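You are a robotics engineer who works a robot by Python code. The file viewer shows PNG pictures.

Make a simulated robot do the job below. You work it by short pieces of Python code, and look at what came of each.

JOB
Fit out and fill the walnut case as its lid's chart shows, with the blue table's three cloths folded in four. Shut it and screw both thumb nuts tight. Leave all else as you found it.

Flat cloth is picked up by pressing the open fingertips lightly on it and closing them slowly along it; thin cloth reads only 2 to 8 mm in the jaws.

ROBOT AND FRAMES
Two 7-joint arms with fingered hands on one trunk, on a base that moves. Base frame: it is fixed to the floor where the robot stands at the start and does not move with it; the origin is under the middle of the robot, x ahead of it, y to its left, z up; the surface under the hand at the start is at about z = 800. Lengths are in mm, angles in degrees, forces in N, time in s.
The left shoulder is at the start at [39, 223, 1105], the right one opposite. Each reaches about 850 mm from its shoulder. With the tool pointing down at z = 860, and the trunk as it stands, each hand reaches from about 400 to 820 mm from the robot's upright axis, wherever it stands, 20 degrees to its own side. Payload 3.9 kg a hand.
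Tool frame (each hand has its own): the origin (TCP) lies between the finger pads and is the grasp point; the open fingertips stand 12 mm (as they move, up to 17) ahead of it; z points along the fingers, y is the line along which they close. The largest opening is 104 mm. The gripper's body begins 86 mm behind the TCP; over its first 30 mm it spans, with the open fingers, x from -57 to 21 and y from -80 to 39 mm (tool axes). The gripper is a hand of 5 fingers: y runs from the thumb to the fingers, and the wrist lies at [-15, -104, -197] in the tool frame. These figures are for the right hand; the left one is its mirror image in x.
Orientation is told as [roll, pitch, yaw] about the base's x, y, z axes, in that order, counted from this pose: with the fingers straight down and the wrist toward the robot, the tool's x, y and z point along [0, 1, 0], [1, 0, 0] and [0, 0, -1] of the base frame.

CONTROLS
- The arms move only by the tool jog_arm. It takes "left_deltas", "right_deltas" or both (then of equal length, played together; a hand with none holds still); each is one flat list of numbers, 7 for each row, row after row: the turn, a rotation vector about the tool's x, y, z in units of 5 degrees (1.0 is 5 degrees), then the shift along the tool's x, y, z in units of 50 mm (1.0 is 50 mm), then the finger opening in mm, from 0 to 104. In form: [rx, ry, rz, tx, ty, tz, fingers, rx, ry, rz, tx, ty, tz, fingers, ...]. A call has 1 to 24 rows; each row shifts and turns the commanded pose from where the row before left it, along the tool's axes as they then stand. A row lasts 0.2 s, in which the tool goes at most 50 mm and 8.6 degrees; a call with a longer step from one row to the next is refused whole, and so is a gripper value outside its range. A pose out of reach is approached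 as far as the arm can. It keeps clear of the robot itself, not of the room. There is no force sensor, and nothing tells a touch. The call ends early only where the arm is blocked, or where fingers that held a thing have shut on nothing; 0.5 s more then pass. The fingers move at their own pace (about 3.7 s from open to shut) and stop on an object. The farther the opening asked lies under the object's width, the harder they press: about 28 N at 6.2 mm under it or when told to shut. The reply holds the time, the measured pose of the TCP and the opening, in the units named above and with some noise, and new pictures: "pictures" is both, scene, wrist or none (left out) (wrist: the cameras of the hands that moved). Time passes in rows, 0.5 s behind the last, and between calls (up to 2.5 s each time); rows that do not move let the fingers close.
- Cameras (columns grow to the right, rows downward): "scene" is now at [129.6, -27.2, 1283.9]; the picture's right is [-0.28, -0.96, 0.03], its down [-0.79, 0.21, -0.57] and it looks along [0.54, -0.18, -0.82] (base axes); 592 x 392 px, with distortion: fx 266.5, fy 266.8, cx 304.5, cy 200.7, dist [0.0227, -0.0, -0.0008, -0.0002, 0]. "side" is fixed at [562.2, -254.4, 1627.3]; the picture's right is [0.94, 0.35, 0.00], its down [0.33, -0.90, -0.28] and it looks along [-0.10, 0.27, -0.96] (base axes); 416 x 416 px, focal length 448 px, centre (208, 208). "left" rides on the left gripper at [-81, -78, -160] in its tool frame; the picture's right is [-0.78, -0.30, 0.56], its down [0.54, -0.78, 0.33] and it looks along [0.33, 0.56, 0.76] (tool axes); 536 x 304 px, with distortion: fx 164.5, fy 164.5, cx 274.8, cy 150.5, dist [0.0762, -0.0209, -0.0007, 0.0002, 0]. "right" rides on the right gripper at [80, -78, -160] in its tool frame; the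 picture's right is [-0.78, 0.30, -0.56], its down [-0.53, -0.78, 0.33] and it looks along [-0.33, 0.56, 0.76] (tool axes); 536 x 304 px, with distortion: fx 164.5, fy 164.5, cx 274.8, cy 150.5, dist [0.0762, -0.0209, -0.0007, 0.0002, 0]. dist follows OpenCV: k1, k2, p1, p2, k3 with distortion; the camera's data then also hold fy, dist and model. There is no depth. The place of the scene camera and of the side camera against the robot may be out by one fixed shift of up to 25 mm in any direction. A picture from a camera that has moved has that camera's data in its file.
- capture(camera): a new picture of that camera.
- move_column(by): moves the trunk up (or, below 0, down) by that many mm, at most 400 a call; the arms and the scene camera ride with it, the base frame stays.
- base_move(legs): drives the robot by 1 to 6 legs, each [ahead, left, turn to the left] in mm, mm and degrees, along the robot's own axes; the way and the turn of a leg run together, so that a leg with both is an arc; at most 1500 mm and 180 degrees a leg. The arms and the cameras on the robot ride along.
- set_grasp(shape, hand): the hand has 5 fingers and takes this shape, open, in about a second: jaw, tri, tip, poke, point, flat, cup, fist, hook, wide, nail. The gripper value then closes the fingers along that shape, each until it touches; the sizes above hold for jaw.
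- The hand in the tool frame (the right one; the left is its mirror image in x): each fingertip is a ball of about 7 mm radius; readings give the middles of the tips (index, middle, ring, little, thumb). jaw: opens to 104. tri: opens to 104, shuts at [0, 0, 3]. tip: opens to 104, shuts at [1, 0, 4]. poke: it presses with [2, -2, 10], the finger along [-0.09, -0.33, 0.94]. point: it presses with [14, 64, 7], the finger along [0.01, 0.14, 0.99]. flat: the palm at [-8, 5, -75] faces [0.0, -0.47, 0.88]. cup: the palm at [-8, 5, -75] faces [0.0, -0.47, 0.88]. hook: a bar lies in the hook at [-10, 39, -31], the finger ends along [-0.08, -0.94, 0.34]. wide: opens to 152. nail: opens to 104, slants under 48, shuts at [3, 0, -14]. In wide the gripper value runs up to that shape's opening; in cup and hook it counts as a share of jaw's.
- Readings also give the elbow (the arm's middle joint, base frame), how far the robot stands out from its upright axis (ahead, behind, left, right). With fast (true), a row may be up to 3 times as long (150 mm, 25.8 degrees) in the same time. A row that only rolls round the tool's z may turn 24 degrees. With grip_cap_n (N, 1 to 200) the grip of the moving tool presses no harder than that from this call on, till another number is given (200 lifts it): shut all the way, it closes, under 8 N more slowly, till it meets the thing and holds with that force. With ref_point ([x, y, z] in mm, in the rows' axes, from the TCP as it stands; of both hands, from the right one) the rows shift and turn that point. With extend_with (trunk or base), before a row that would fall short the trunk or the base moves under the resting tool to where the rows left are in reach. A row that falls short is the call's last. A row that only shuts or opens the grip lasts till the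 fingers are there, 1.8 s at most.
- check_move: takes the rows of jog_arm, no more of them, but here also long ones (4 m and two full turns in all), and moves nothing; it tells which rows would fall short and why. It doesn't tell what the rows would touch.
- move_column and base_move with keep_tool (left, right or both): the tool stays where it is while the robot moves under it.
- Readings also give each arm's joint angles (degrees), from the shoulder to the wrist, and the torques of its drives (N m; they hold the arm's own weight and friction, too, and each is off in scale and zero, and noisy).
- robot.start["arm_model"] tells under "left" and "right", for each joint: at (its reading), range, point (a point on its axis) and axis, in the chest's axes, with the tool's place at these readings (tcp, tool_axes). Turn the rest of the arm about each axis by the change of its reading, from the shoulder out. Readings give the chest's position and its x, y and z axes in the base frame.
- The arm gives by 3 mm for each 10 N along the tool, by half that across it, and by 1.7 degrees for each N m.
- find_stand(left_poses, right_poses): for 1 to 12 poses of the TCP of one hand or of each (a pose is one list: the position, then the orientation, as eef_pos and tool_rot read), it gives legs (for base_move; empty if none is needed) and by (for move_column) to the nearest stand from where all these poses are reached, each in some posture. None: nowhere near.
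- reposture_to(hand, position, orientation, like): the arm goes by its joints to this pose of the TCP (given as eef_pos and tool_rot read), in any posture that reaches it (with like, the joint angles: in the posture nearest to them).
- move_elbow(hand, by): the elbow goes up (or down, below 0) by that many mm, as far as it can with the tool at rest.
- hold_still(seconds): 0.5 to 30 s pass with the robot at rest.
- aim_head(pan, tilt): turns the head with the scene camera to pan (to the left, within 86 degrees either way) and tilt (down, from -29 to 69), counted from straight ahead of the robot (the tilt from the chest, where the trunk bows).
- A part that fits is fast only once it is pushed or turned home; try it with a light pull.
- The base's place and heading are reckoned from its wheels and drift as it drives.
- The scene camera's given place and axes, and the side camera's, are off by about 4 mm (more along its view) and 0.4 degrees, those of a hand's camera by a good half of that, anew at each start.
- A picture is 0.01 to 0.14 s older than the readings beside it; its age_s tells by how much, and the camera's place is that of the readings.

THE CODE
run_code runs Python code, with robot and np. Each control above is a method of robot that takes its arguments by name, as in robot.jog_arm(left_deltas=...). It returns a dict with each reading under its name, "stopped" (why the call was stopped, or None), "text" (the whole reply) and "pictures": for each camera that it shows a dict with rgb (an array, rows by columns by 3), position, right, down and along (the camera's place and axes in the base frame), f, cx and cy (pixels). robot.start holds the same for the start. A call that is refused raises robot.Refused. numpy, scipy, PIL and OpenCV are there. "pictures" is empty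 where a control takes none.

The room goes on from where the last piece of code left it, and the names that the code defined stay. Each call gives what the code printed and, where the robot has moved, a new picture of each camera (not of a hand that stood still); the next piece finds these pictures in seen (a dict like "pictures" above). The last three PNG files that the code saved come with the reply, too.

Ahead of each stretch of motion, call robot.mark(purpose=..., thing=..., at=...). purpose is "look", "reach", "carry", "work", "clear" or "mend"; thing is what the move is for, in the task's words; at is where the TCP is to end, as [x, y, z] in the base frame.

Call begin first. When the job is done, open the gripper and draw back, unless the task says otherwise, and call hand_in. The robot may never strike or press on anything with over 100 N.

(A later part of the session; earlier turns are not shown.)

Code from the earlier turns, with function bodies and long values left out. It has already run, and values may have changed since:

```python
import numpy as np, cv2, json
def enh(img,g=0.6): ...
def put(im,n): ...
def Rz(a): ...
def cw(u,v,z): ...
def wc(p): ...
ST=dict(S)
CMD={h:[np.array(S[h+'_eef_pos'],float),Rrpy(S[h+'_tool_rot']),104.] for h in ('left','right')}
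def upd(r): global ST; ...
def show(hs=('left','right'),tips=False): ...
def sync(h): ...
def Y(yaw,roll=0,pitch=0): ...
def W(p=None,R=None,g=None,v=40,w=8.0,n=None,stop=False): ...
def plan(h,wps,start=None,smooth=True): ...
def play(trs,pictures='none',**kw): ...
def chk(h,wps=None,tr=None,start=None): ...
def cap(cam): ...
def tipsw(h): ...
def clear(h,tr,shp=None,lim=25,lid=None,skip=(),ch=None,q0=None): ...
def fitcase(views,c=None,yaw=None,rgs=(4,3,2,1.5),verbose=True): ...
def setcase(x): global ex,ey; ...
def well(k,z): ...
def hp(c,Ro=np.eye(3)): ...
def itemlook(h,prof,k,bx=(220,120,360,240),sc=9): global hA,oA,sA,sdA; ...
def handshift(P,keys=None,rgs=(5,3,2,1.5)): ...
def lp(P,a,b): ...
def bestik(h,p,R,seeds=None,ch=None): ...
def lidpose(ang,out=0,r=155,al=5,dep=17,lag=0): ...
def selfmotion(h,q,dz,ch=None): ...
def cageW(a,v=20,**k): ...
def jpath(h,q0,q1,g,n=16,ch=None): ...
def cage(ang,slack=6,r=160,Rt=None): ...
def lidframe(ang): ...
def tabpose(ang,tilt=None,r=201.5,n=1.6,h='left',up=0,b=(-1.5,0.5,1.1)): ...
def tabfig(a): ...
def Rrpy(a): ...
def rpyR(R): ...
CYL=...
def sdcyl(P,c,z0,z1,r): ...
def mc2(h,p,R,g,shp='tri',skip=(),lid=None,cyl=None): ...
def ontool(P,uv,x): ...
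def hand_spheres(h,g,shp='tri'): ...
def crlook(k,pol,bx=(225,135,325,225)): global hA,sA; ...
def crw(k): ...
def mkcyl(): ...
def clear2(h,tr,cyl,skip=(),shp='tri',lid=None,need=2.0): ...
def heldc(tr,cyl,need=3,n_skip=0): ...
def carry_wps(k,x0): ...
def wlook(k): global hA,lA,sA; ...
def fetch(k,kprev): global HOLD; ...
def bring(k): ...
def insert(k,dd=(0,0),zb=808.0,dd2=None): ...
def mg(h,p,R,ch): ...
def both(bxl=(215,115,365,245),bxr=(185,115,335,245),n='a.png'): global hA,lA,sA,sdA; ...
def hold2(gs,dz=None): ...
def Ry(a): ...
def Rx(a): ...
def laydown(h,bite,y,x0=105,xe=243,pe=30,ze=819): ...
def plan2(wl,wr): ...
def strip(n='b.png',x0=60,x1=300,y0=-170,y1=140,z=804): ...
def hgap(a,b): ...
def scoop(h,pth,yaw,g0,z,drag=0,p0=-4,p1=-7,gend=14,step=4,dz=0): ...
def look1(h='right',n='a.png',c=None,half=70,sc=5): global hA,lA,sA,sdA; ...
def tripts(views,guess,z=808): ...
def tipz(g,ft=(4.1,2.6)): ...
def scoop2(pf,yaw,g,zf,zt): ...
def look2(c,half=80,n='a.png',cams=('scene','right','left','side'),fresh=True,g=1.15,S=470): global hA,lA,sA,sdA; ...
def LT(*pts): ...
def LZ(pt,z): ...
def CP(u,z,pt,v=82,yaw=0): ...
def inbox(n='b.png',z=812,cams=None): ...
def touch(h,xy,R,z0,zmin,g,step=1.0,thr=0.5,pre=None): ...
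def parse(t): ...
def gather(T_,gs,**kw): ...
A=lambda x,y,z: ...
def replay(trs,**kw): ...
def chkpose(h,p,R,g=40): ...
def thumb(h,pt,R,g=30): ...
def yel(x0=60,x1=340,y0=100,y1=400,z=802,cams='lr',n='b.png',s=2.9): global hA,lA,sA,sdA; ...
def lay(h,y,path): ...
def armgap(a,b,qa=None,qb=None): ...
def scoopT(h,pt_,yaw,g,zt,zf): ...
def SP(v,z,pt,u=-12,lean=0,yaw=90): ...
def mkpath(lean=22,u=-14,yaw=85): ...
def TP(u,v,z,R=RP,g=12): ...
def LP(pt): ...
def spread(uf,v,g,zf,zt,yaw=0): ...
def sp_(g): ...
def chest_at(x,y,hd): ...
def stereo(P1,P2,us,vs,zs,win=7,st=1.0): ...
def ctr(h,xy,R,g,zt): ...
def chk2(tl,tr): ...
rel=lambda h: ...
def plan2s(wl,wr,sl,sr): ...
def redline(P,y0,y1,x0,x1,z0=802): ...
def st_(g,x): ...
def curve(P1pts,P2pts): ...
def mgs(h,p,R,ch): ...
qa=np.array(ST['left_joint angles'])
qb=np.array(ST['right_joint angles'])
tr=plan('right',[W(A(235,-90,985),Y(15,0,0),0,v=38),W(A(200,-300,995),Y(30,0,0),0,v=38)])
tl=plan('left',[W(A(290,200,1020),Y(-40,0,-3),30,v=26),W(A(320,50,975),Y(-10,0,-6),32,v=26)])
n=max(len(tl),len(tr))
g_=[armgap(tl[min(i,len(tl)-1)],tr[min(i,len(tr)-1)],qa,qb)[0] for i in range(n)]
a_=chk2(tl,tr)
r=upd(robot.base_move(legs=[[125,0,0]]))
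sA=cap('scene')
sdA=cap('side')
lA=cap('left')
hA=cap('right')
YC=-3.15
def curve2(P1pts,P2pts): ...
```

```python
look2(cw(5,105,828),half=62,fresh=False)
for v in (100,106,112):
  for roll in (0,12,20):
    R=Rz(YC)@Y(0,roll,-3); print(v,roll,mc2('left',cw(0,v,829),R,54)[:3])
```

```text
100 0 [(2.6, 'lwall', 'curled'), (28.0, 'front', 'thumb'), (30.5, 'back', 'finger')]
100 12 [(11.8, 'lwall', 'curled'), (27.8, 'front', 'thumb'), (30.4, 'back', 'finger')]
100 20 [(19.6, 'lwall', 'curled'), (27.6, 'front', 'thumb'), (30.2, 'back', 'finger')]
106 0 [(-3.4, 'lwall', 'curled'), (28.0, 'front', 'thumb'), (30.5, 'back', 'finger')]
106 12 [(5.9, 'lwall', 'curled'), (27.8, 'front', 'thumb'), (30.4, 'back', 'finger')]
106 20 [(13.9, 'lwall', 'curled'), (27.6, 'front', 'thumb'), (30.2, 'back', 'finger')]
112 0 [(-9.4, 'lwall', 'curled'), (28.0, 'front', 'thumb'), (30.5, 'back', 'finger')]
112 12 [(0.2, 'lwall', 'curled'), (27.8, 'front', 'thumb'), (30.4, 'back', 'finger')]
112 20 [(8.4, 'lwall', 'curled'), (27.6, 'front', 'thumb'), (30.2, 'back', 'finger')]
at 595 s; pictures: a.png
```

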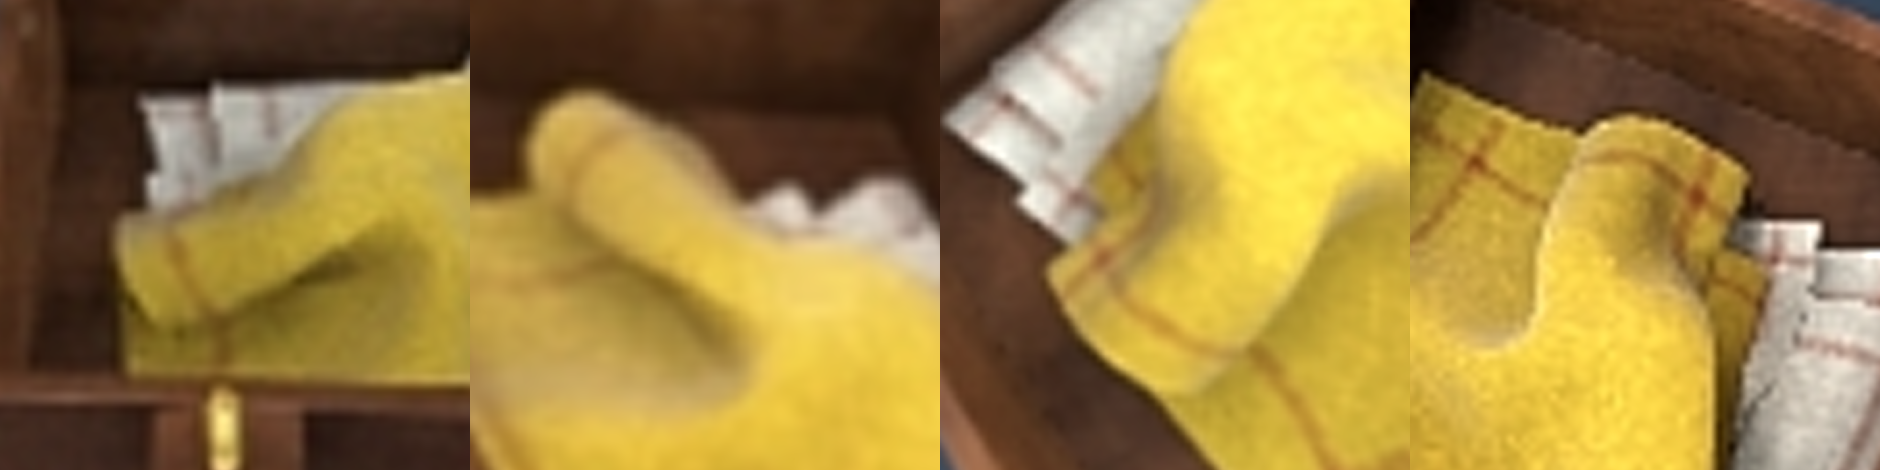

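```python
import inspect
show(tips=True)
look2(cw(20,90,830),half=110,n='a.png')
inbox('c.png',z=830,cams=(sdA,lA))
put(cv2.resize(enh(sdA['rgb'],1.0),None,fx=2.4,fy=2.4,interpolation=cv2.INTER_CUBIC),'b.png')
print(CYL)
```

```text
left t 594.0 [448.3, 46.7, 975.1] [0.2, -6.0, -10.3] gap 31.9 | cmd [448.3  46.7 975.1] [  0.2  -6.  -10.3] 32.0 | q [88.5, 26.7, -70.3, 98.3, 49.2, -83.5, 56.1] elbow [210.0, 350.0, 1074.0]
   tips [[-8.0, 22.5, 3.8], [7.8, 23.1, 2.8], [24.6, -6.7, -54.5], [36.7, -8.3, -62.3], [-0.4, -23.2, 2.6]] torques [16.1, 0.72, 6.27, 0.78, -0.64, 0.64, -0.03]
right t 594.0 [326.4, -302.2, 993.4] [0.2, 0.1, 30.0] gap 12.1 | cmd [ 326.4 -302.2  993.4] [ 0.2  0.1 30. ] 0.0 | q [116.7, 75.9, -97.4, 114.7, 94.1, -63.1, 10.1] elbow [-1.0, -538.0, 1139.0]
   tips [[8.4, 9.7, 2.6], [-8.9, 10.2, 3.0], [-24.9, -3.2, -64.7], [-37.0, -4.7, -69.6], [1.9, -5.9, 0.2]] torques [8.13, -5.51, 8.56, -1.57, 0.04, 0.87, -0.07]
{'knob': (array([ 425.5, -188.4,    0. ]), 832, 861, 7.5), 'wax': (array([ 481.2, -168.9,    0. ]), 806, 857, 28.5), 'oil': (array([ 484.3, -239.4,    0. ]), 806, 850, 17.3), 'oilcap': (array([ 484.3, -239.4,    0. ]), 850, 868.5, 11.3), 'felt': (array([ 434.8, -238.7,    0. ]), 806, 866.5, 13), 'w_orange': (array([ 393.7, -178.3,    0. ]), 806, 865, 7), 'w_black': (array([ 390.2, -242.5,    0. ]), 806, 865, 7), 'w_cream': (array([ 395.5, -146. ,    0. ]), 806, 865, 7), 'w_red': (array([ 392. , -210.4,    0. ]), 806, 865, 7)}
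at 595 s; pictures: a.png, c.png, b.png
```

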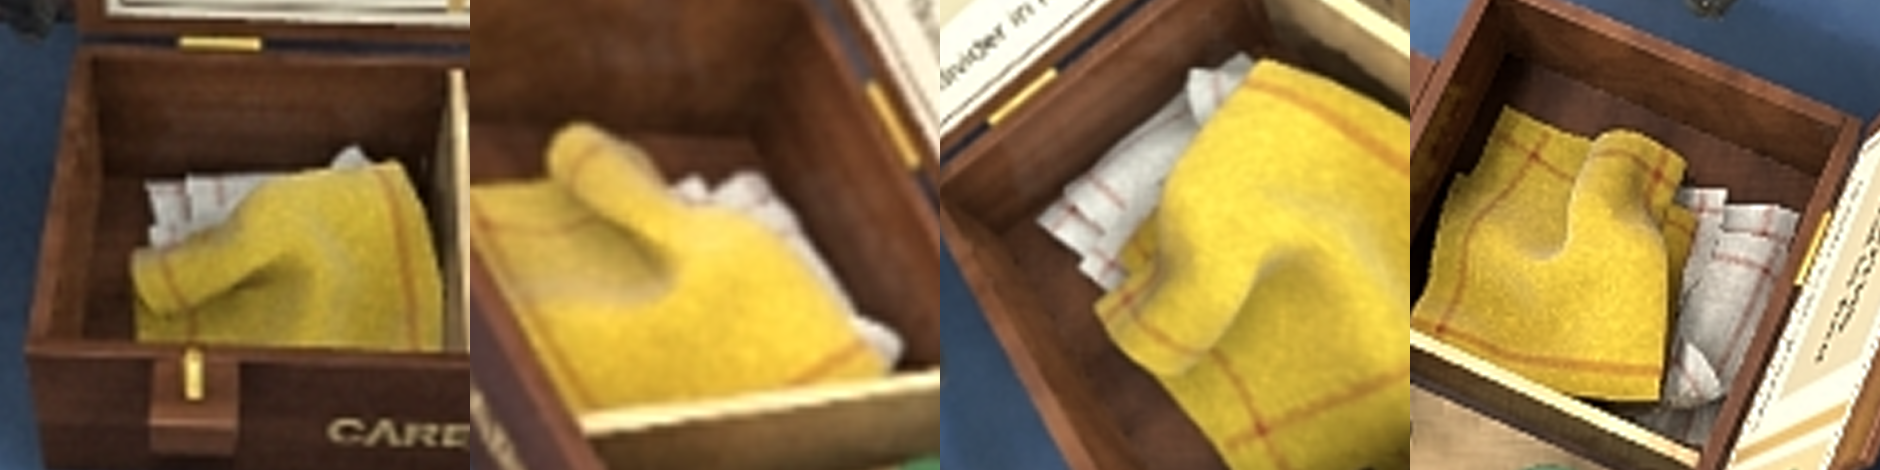

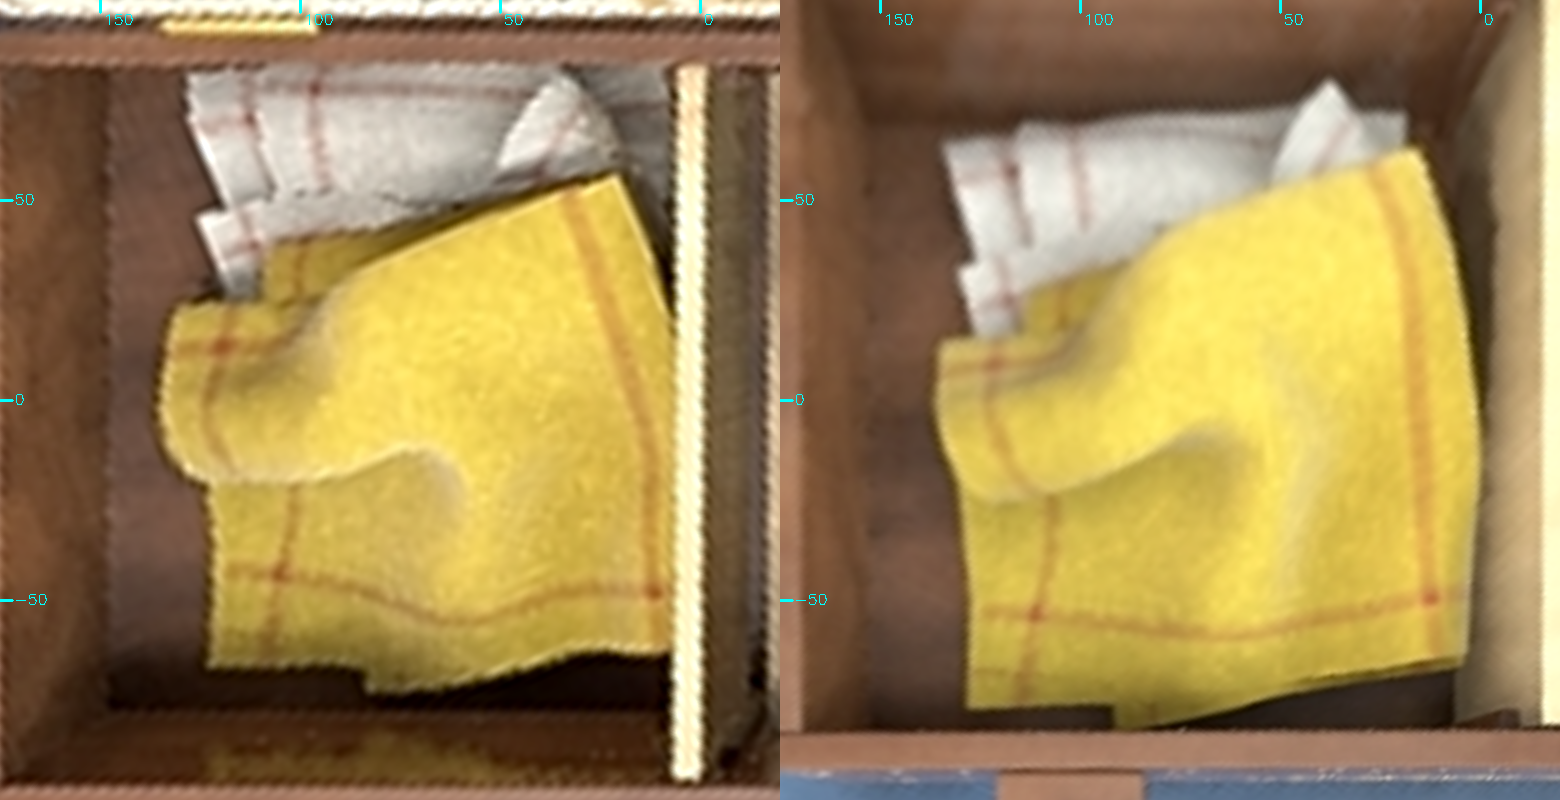

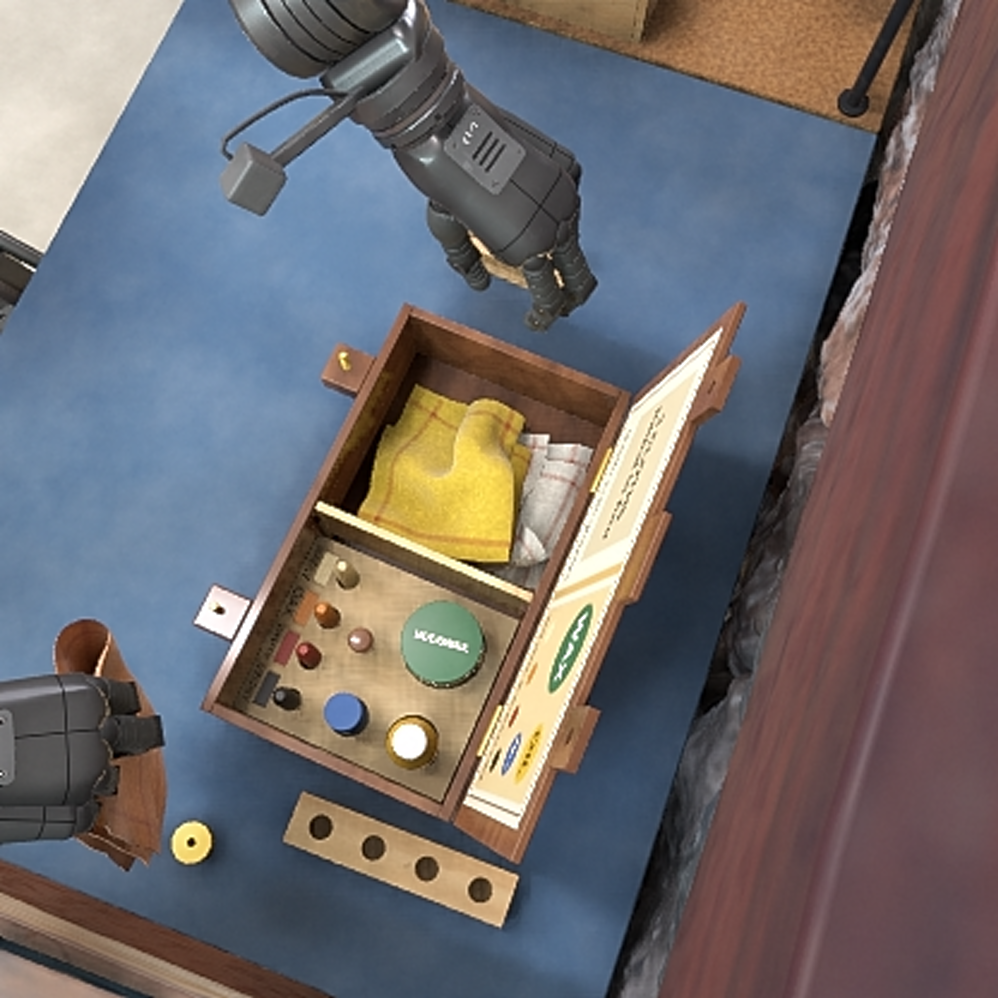

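```python
Rg=Rz(YC)@Y(0,17,-3); pg=cw(0,109,830)
up=-Rg[:,2]
tr=plan('left',[W(pg+up*40+np.array([0,0,50]),Rg,54,v=30),W(pg+up*35,Rg,54,v=25),W(pg,Rg,54,v=14)])
print(len(tr)); print(chk('left',tr=tr)); clear2('left',tr,CYL)
for g in (54,30,10,0):
    C,r,nm=hand_spheres('left',g,'tri'); P=pg+C@Rg.T
    idx=np.argsort(P[:,2]-r)[:4]; print(g,[(nm[i],wc(P[i]).round(1)) for i in idx])
```

```text
11
every row is in reach
left fingertips at the last pose, as now bent (base frame): [[474.0, -9.0, 825.0], [475.0, 6.0, 830.0], [442.0, 7.0, 889.0], [441.0, 17.0, 900.0], [428.0, 1.0, 826.0]]
{'lwall': (8.4, 'curled', 10.5)}
54 [('thumb', array([-34.5, 109.8, 825.6])), ('finger', array([ 34.3, 101.5, 825.6])), ('finger', array([ 36.1, 100.2, 829.3])), ('thumb', array([-36.1, 108.3, 830.4]))]
30 [('finger', array([ 22.3, 101.5, 825. ])), ('thumb', array([-22.5, 109.8, 826.2])), ('finger', array([ 24.6, 100.2, 828.7])), ('finger', array([ 22. , 118.7, 830.2]))]
10 [('finger', array([ 12.3, 101.5, 824.5])), ('thumb', array([-12.5, 109.8, 826.8])), ('finger', array([ 15. , 100.2, 828.2])), ('finger', array([ 12. , 118.7, 829.7]))]
0 [('finger', array([  7.3, 101.5, 824.2])), ('thumb', array([ -7.6, 109.8, 827. ])), ('finger', array([ 10.2, 100.2, 828. ])), ('finger', array([  7. , 118.7, 829.5]))]
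at 595 s; pictures: scene, side
```

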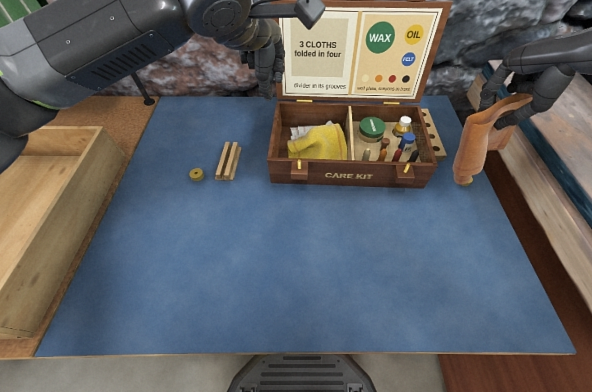

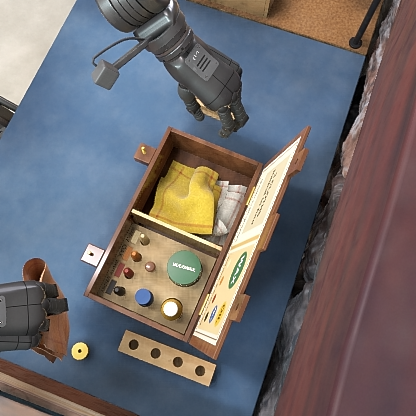

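```python
Rg=Rz(YC)@Y(0,16,-5); pg=cw(-6,110,831)
up=-Rg[:,2]
tr=plan('left',[W(pg+up*40+np.array([0,0,50]),Rg,46,v=35),W(pg+up*30,Rg,46,v=25),W(pg,Rg,46,v=14)])
clear2('left',tr,CYL)
robot.mark(purpose='mend',thing='yellow cloth',at=[float(x) for x in pg])
r=play({'left':tr}); show('left')
print([wc(p).round(1) for p in tipsw('left')])
look2(cw(0,105,830),half=70,n='a.png')
```

```text
{'lwall': (7.3, 'curled', 8.5)}
left t 597.2 [445.3, -0.2, 830.3] [16.0, -4.8, -3.2] gap 45.3 | cmd [444.9  -0.  831. ] [16.  -5.  -3.1] 46.0 | q [81.2, 9.9, -87.1, 85.1, 31.4, -89.5, 67.9] elbow [226.0, 256.0, 1026.0]
[array([ 25. , 101.4, 826.8]), array([ 23.4, 119.1, 830.8]), array([-17.2, 118.5, 888.7]), array([-19.7, 128. , 899.4]), array([-36.6, 111.1, 824.6])]
at 597 s; pictures: scene, left, side, a.png
```

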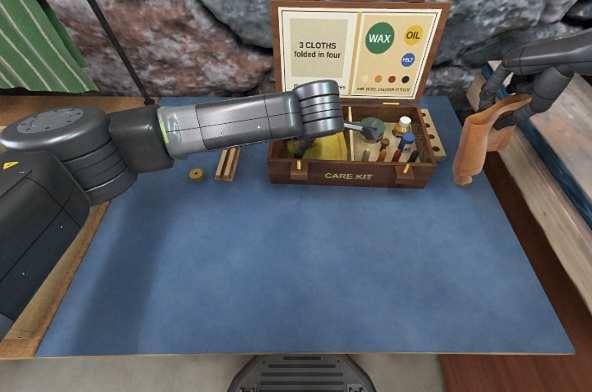

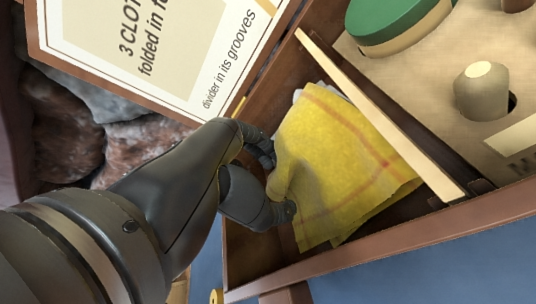

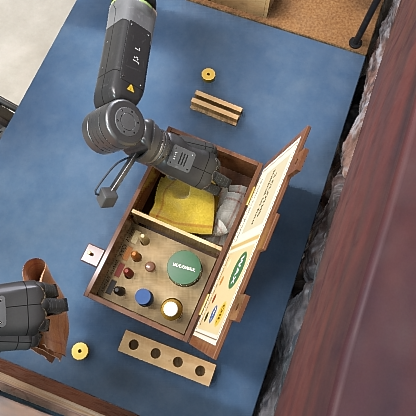

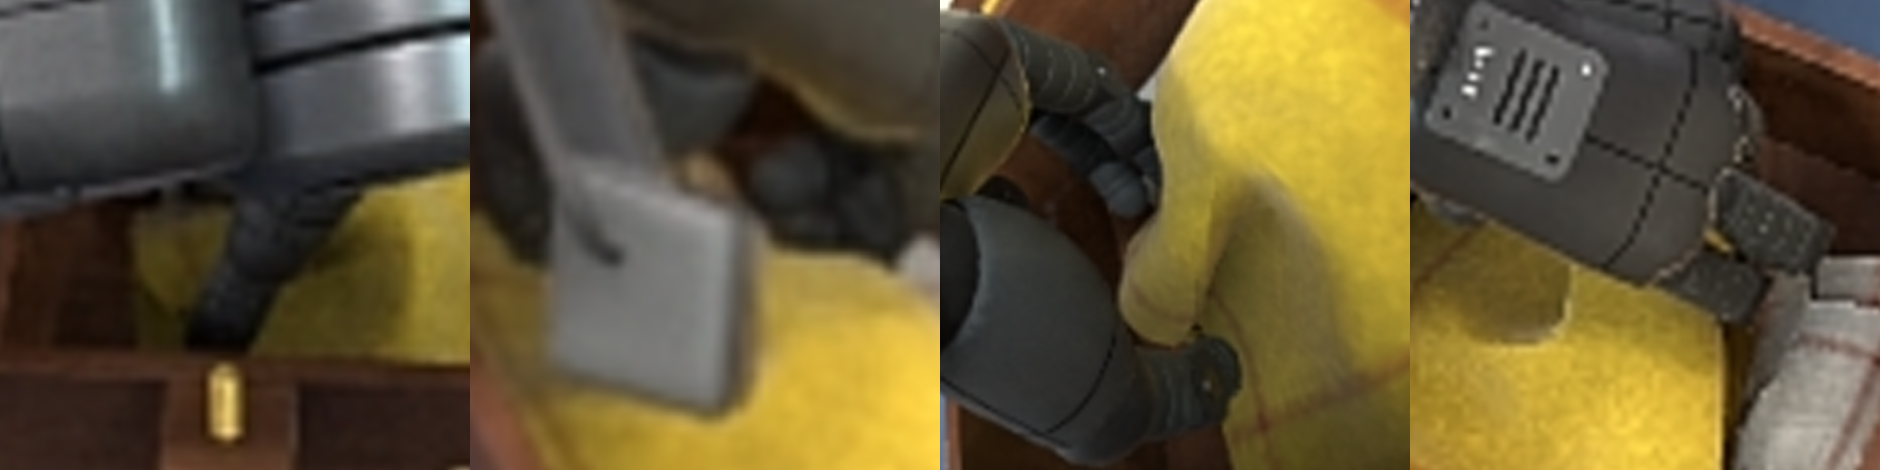

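```python
tr=[(pg,Rg,float(g)) for g in (41,36,31,26,21,16,11,6,0,0,0)]
r=replay({'left':tr},grip_cap_n=9); show('left',tips=True)
tr=plan('left',[W(cw(-4,95,885),Rz(YC)@Y(0,10,-3),0,v=14)])
clear2('left',tr,CYL)
r=replay({'left':tr}); show('left',tips=True)
look2(cw(10,85,850),half=100,n='a.png')
```

```text
left t 600.0 [445.2, -0.1, 830.6] [16.0, -4.8, -3.2] gap 11.6 | cmd [444.9  -0.  831. ] [16.  -5.  -3.1] 0.0 | q [81.2, 9.9, -87.1, 85.1, 31.4, -89.5, 67.9] elbow [226.0, 256.0, 1026.0]
   tips [[-8.4, 11.6, 3.2], [8.5, 9.6, 2.2], [25.5, -3.9, -66.3], [37.9, -6.4, -70.0], [-1.8, -7.2, 0.6]] torques [16.66, -0.43, 5.94, 1.67, -0.76, 0.09, 0.0]
{'lwall': (8.4, 'curled', 0.0)}
left t 601.6 [446.3, -15.1, 884.7] [10.0, -3.1, -3.2] gap 8.6 | cmd [446.  -15.1 885. ] [10.  -3.  -3.1] 0.0 | q [85.4, 10.4, -81.5, 86.3, 38.4, -90.3, 66.3] elbow [231.0, 259.0, 1050.0]
   tips [[-7.8, 11.0, 3.5], [9.0, 8.1, 2.8], [25.5, -3.9, -66.3], [37.9, -6.4, -70.0], [-0.8, -8.2, 0.9]] torques [16.85, 0.35, 6.12, 2.01, -0.68, 0.26, 0.0]
at 602 s; pictures: scene, left, side, a.png
```

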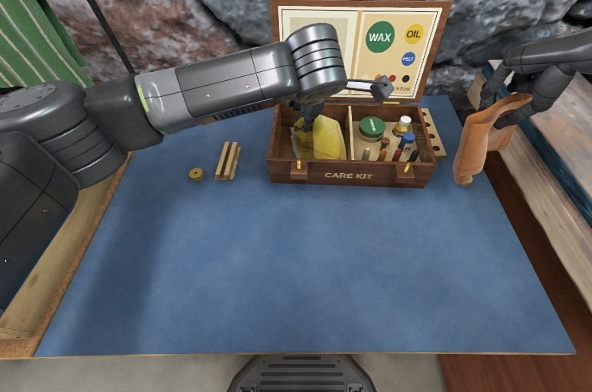

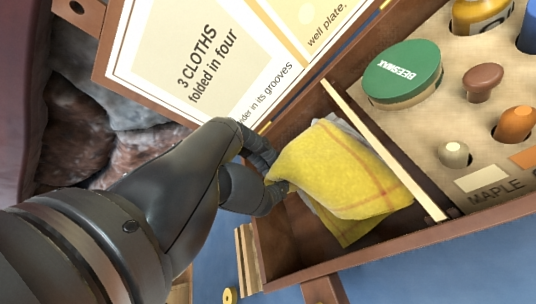

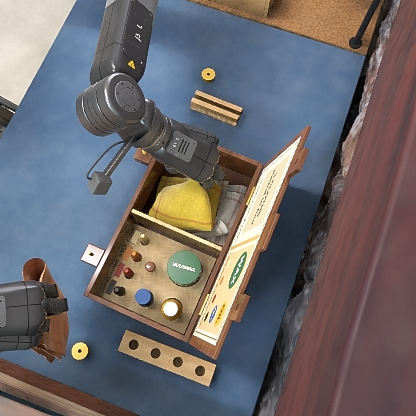

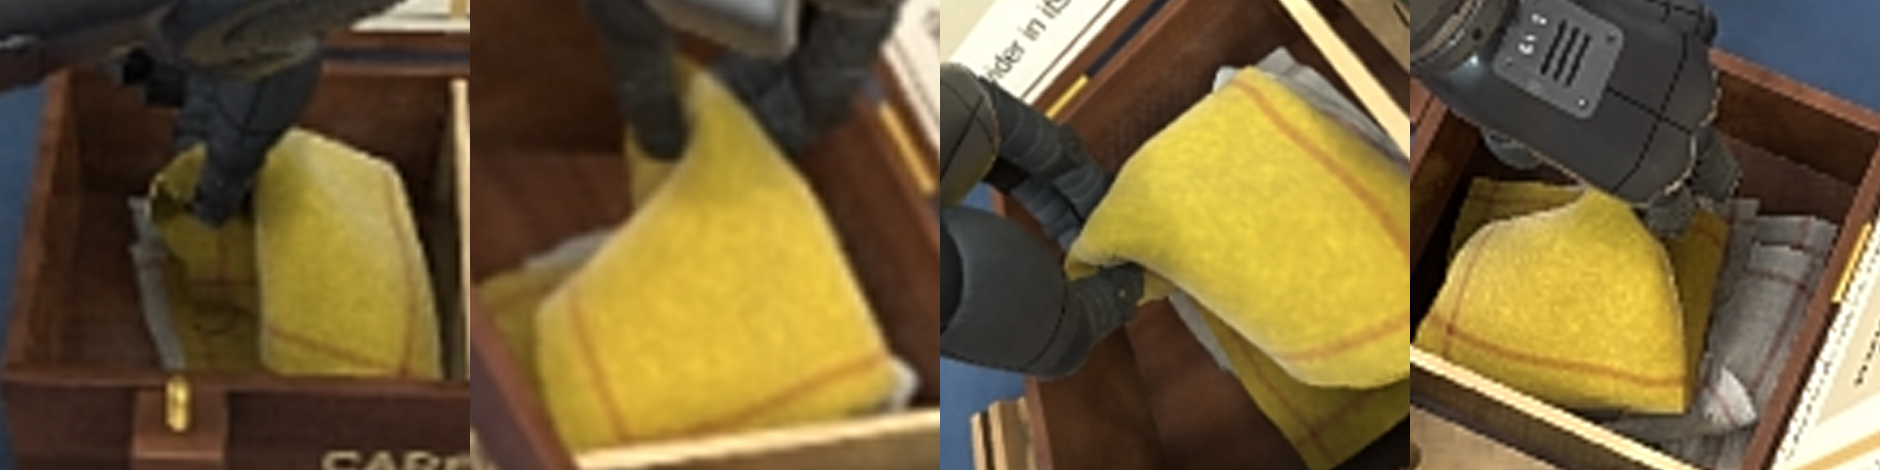

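```python
tr=plan('left',[W(cw(0,60,935),Rz(YC)@Y(0,5,0),0,v=18),W(cw(2,50,985),Rz(YC)@Y(0,0,8),0,v=18),W(cw(0,75,1060),Rz(YC)@Y(0,0,20),0,v=20),W(cw(-5,100,1120),Rz(YC)@Y(0,0,30),0,v=22)])
print(len(tr)); t=chk('left',tr=tr); print(t); clear2('left',tr,CYL)
if t.startswith('every'):
    robot.mark(purpose='mend',thing='yellow cloth',at=[float(x) for x in tr[-1][0]])
    r=replay({'left':tr}); show('left',tips=True)
    look2(cw(0,90,960),half=190,n='a.png')
    inbox('c.png',z=815,cams=(sdA,sA))
```

```text
15
every row is in reach
left fingertips at the last pose, as now bent (base frame): [[453.0, -18.0, 1111.0], [452.0, -1.0, 1113.0], [477.0, 14.0, 1179.0], [478.0, 26.0, 1183.0], [438.0, -10.0, 1123.0]]
{}
left t 607.3 [446.8, -9.4, 1119.5] [0.1, 29.9, -3.2] gap 8.8 | cmd [ 445.3  -10.1 1120. ] [-0.  30.  -3.2] 0.0 | q [119.6, -14.3, -88.0, 11.0, 95.5, -105.1, 23.3] elbow [196.0, 120.0, 1230.0]
   tips [[-7.8, 9.5, 4.0], [8.8, 8.5, 1.8], [25.5, -3.9, -66.3], [37.9, -6.4, -70.0], [-0.8, -8.2, 0.9]] torques [18.12, 3.26, 1.54, -0.12, -0.03, 0.09, 0.07]
at 608 s; pictures: scene, left, side, a.png, c.png
```

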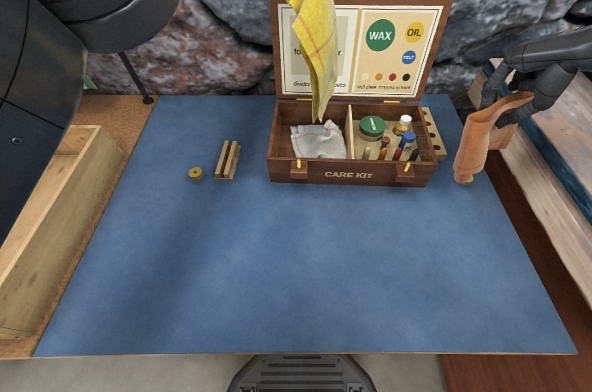

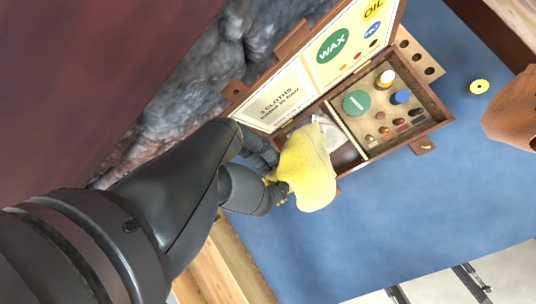

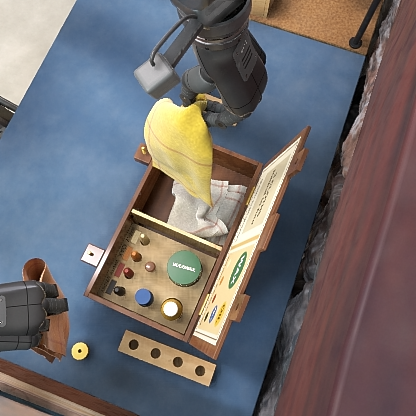

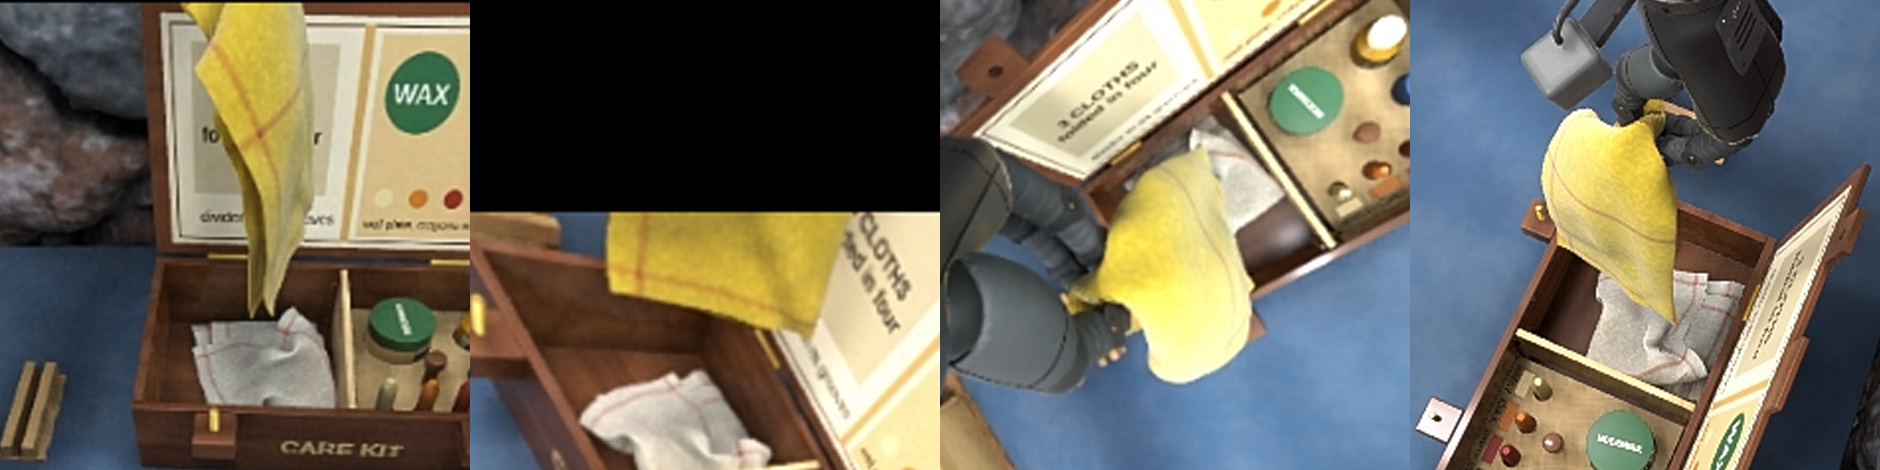

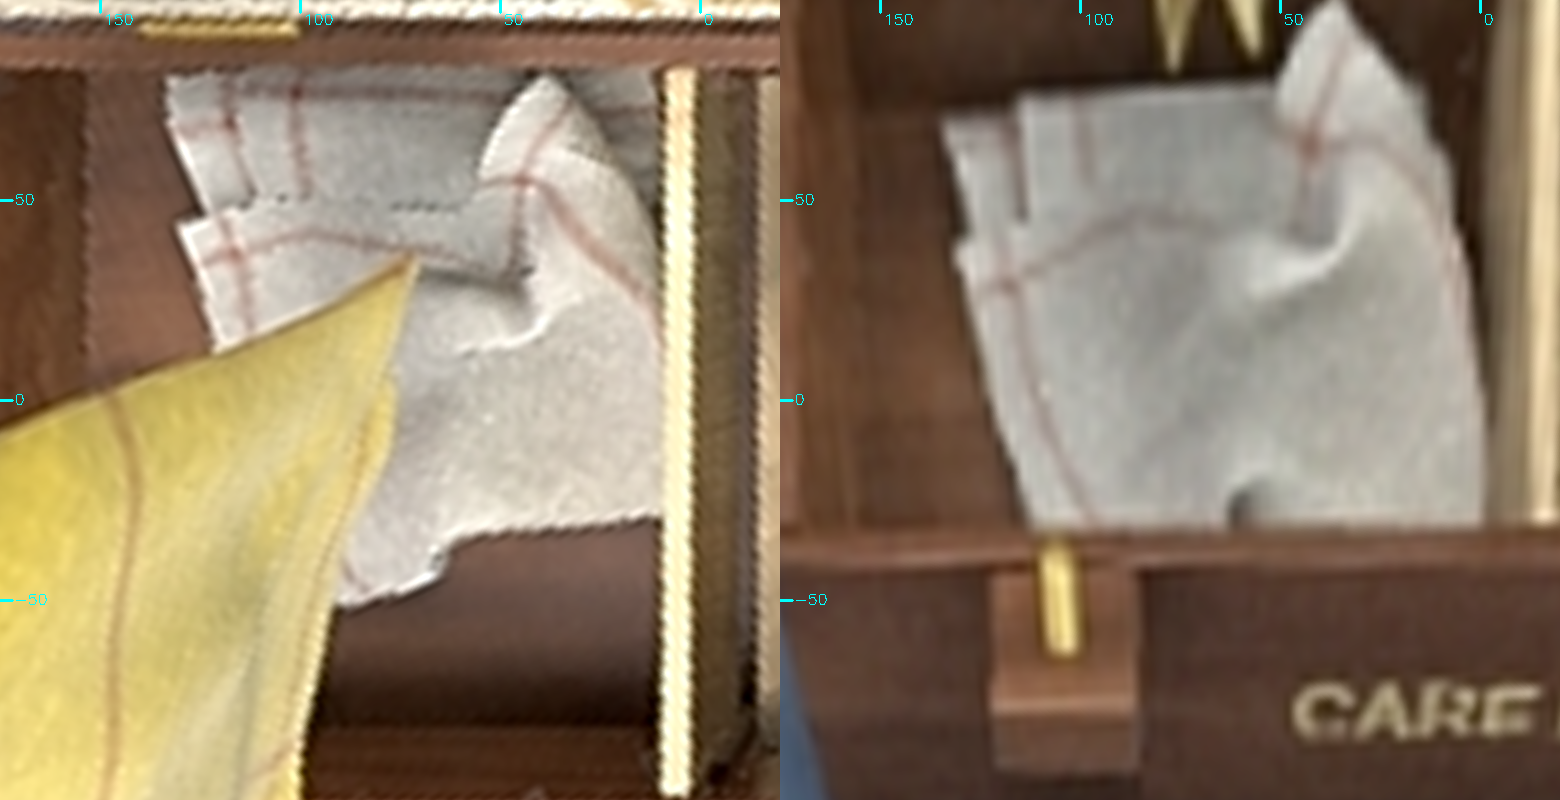

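```python
look2(cw(0,80,930),half=120,n='a.png',cams=('scene','right','side'),fresh=False,S=620)
print(ST['chest'] if 'chest' in ST else [k for k in ST.keys()])
```

```text
['stopped', 'text', 't', 'left_eef_pos', 'left_tool_rot', 'left_finger_gap', 'left_shape', 'left_fingertips', 'left_joint angles', 'left_joint torques', 'left_elbow', 'right_eef_pos', 'right_tool_rot', 'right_finger_gap', 'right_shape', 'right_fingertips', 'right_joint angles', 'right_joint torques', 'right_elbow', 'trunk travel left (down, up)', 'robot x, y, heading', 'stands out', 'chest position', 'chest axes', 'head pan, tilt', 'pictures', 'arm_model', "left joints allow a turn about the tool's z of", "right joints allow a turn about the tool's z of", 'stopped in row 5 (right hand)', 'stopped in row 6 (right hand)', 'stopped in row 2 (right hand)', 'stopped in row 5 (left hand)', 'stopped in row 4 (right hand)', 'stopped in row 3 (left hand)']
at 608 s; pictures: a.png
```

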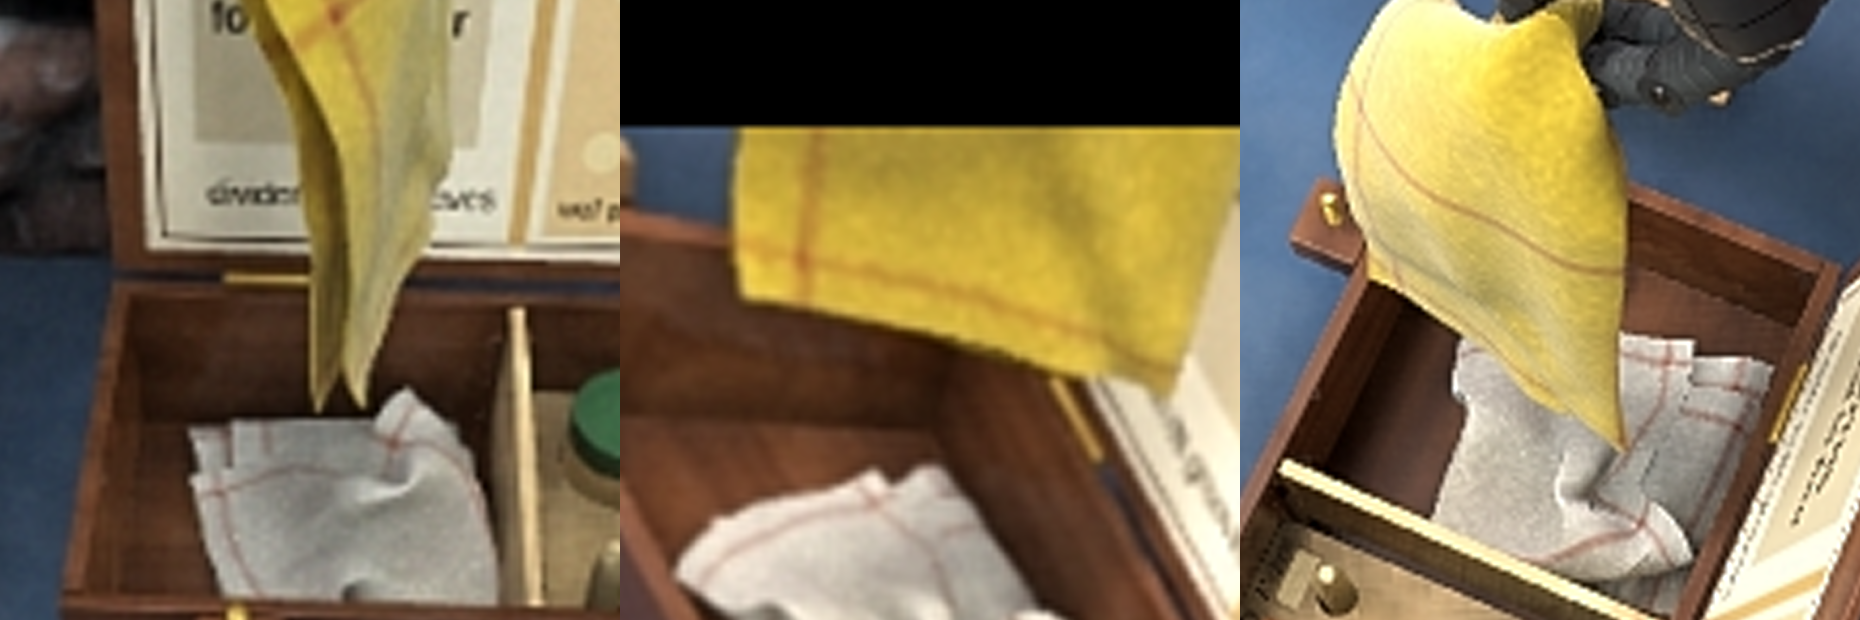

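```python
print(LT((362,408),(742,298),(1368,275)))
print(LT((1172,395),(1622,450)))
print(ST['chest position'],ST['trunk travel left (down, up)'],ST['robot x, y, heading'])
```

```text
(array([381.9, -45.4, 942.8]), np.float64(0.09599695754536697))
(array([496.5, -79.9, 954.3]), np.float64(0.043413243806213586))
[-128.5, -4.2, 1107.0] [-225.0, 166.0] [-127.6, -1.7, -0.5]
at 608 s; pictures: none, as the robot has not moved
```

```python
wps=[W((340,55,1100),Y(4,0,22),0,v=35),W((262,112,1030),Y(10,0,10),0,v=30),W((258,122,975),Y(10,0,5),0,v=20),W((256,160,915),Y(6,3,0),0,v=20),W((255,220,860),Y(2,8,-3),0,v=20),W((255,296,824),Y(0,12,-4),0,v=18)]
tr=plan('left',wps); print(len(tr)); t=chk('left',tr=tr); print(t); clear2('left',tr,CYL)
if t.startswith('every'):
    robot.mark(purpose='mend',thing='yellow cloth',at=[float(x) for x in tr[-1][0]])
    r=replay({'left':tr}); show('left',tips=True)
    look2((255,200,810),half=160,n='a.png',cams=('scene','left','side'),S=620)
```

```text
25
every row is in reach
left fingertips at the last pose, as now bent (base frame): [[266.0, 289.0, 819.0], [263.0, 306.0, 824.0], [247.0, 307.0, 893.0], [244.0, 318.0, 899.0], [247.0, 296.0, 822.0]]
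{}
left t 615.6 [254.8, 296.7, 823.5] [11.9, -4.0, 0.3] gap 8.8 | cmd [255. 296. 824.] [12. -4. -0.] 0.0 | q [98.0, 75.3, -116.2, 141.0, 27.0, -73.9, 77.7] elbow [12.0, 533.0, 1099.0]
   tips [[-7.7, 10.7, 4.2], [8.4, 8.1, 2.9], [25.5, -3.9, -66.3], [37.9, -6.4, -70.0], [-1.4, -6.9, 1.6]] torques [7.29, -0.38, 4.6, 1.76, -0.61, -0.26, 0.02]
at 616 s; pictures: scene, left, side, a.png
```

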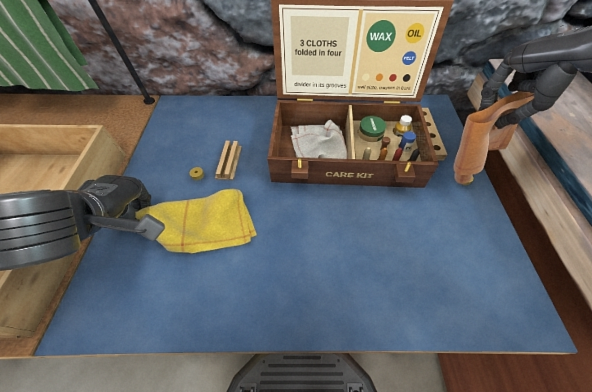

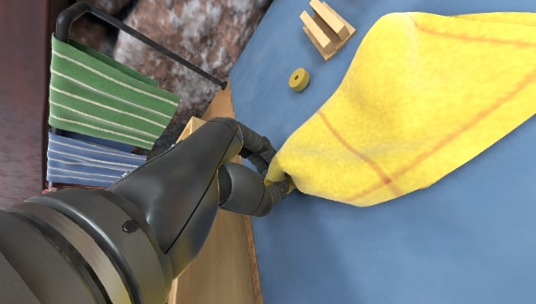

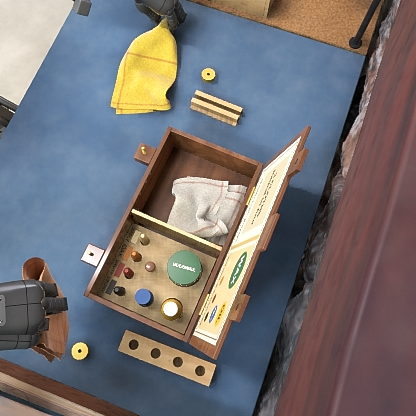

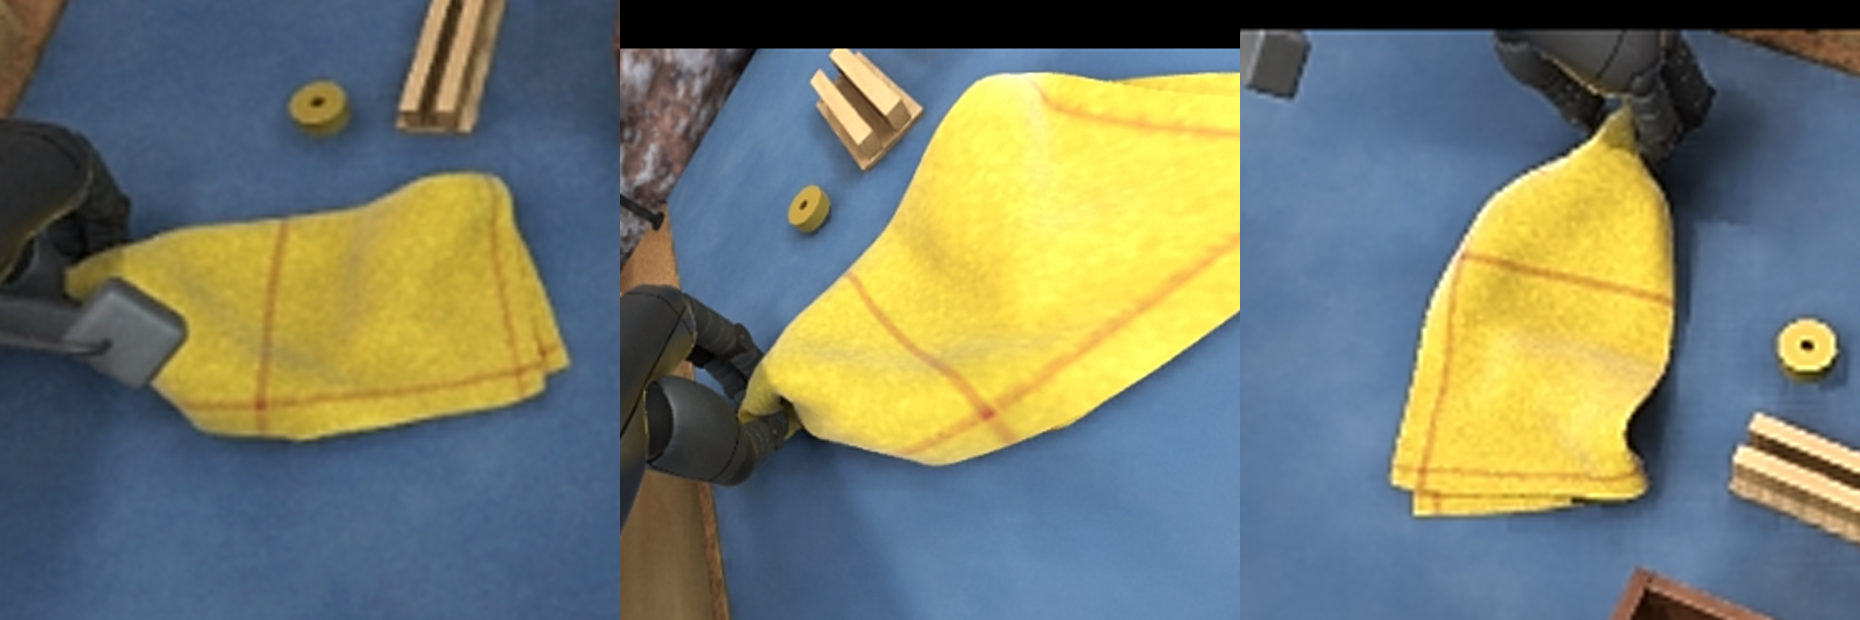

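```python
p,R,g=CMD['left']
tr=[(p,R,float(g)) for g in (6,12,18,24,30)]+plan('left',[W(p+np.array([0,-4,22]),R,36,v=10),W((265,275,905),Y(0,8,-4),36,v=30),W((360,130,985),Y(-6,0,-6),32,v=40),W((430,40,975),Y(-6,0,-6),32,v=40)],start=(p,R,30.))
t=chk('left',tr=tr); print(t); clear2('left',tr,CYL)
if t.startswith('every'):
    robot.mark(purpose='clear',thing='yellow cloth',at=[float(x) for x in tr[-1][0]])
    r=replay({'left':tr}); show('left')
    look2(cw(30,70,825),half=100,n='a.png')
    inbox('c.png',z=815,cams=(sdA,lA))
    look2((255,210,810),half=150,n='b.png',cams=('scene','side'),S=800,fresh=False)
```

```text
every row is in reach
left fingertips at the last pose, as now bent (base frame): [[441.0, 31.0, 972.0], [440.0, 48.0, 972.0], [422.0, 66.0, 1040.0], [421.0, 79.0, 1043.0], [424.0, 40.0, 973.0]]
{}
left t 622.0 [430.3, 40.7, 974.4] [0.0, -5.8, -5.9] gap 30.8 | cmd [430.  40. 975.] [ 0. -6. -6.] 32.0 | q [111.0, 27.5, -98.8, 101.9, 61.4, -71.4, 76.0] elbow [201.0, 353.0, 1180.0]
at 622 s; pictures: scene, left, side, a.png, c.png, b.png
```

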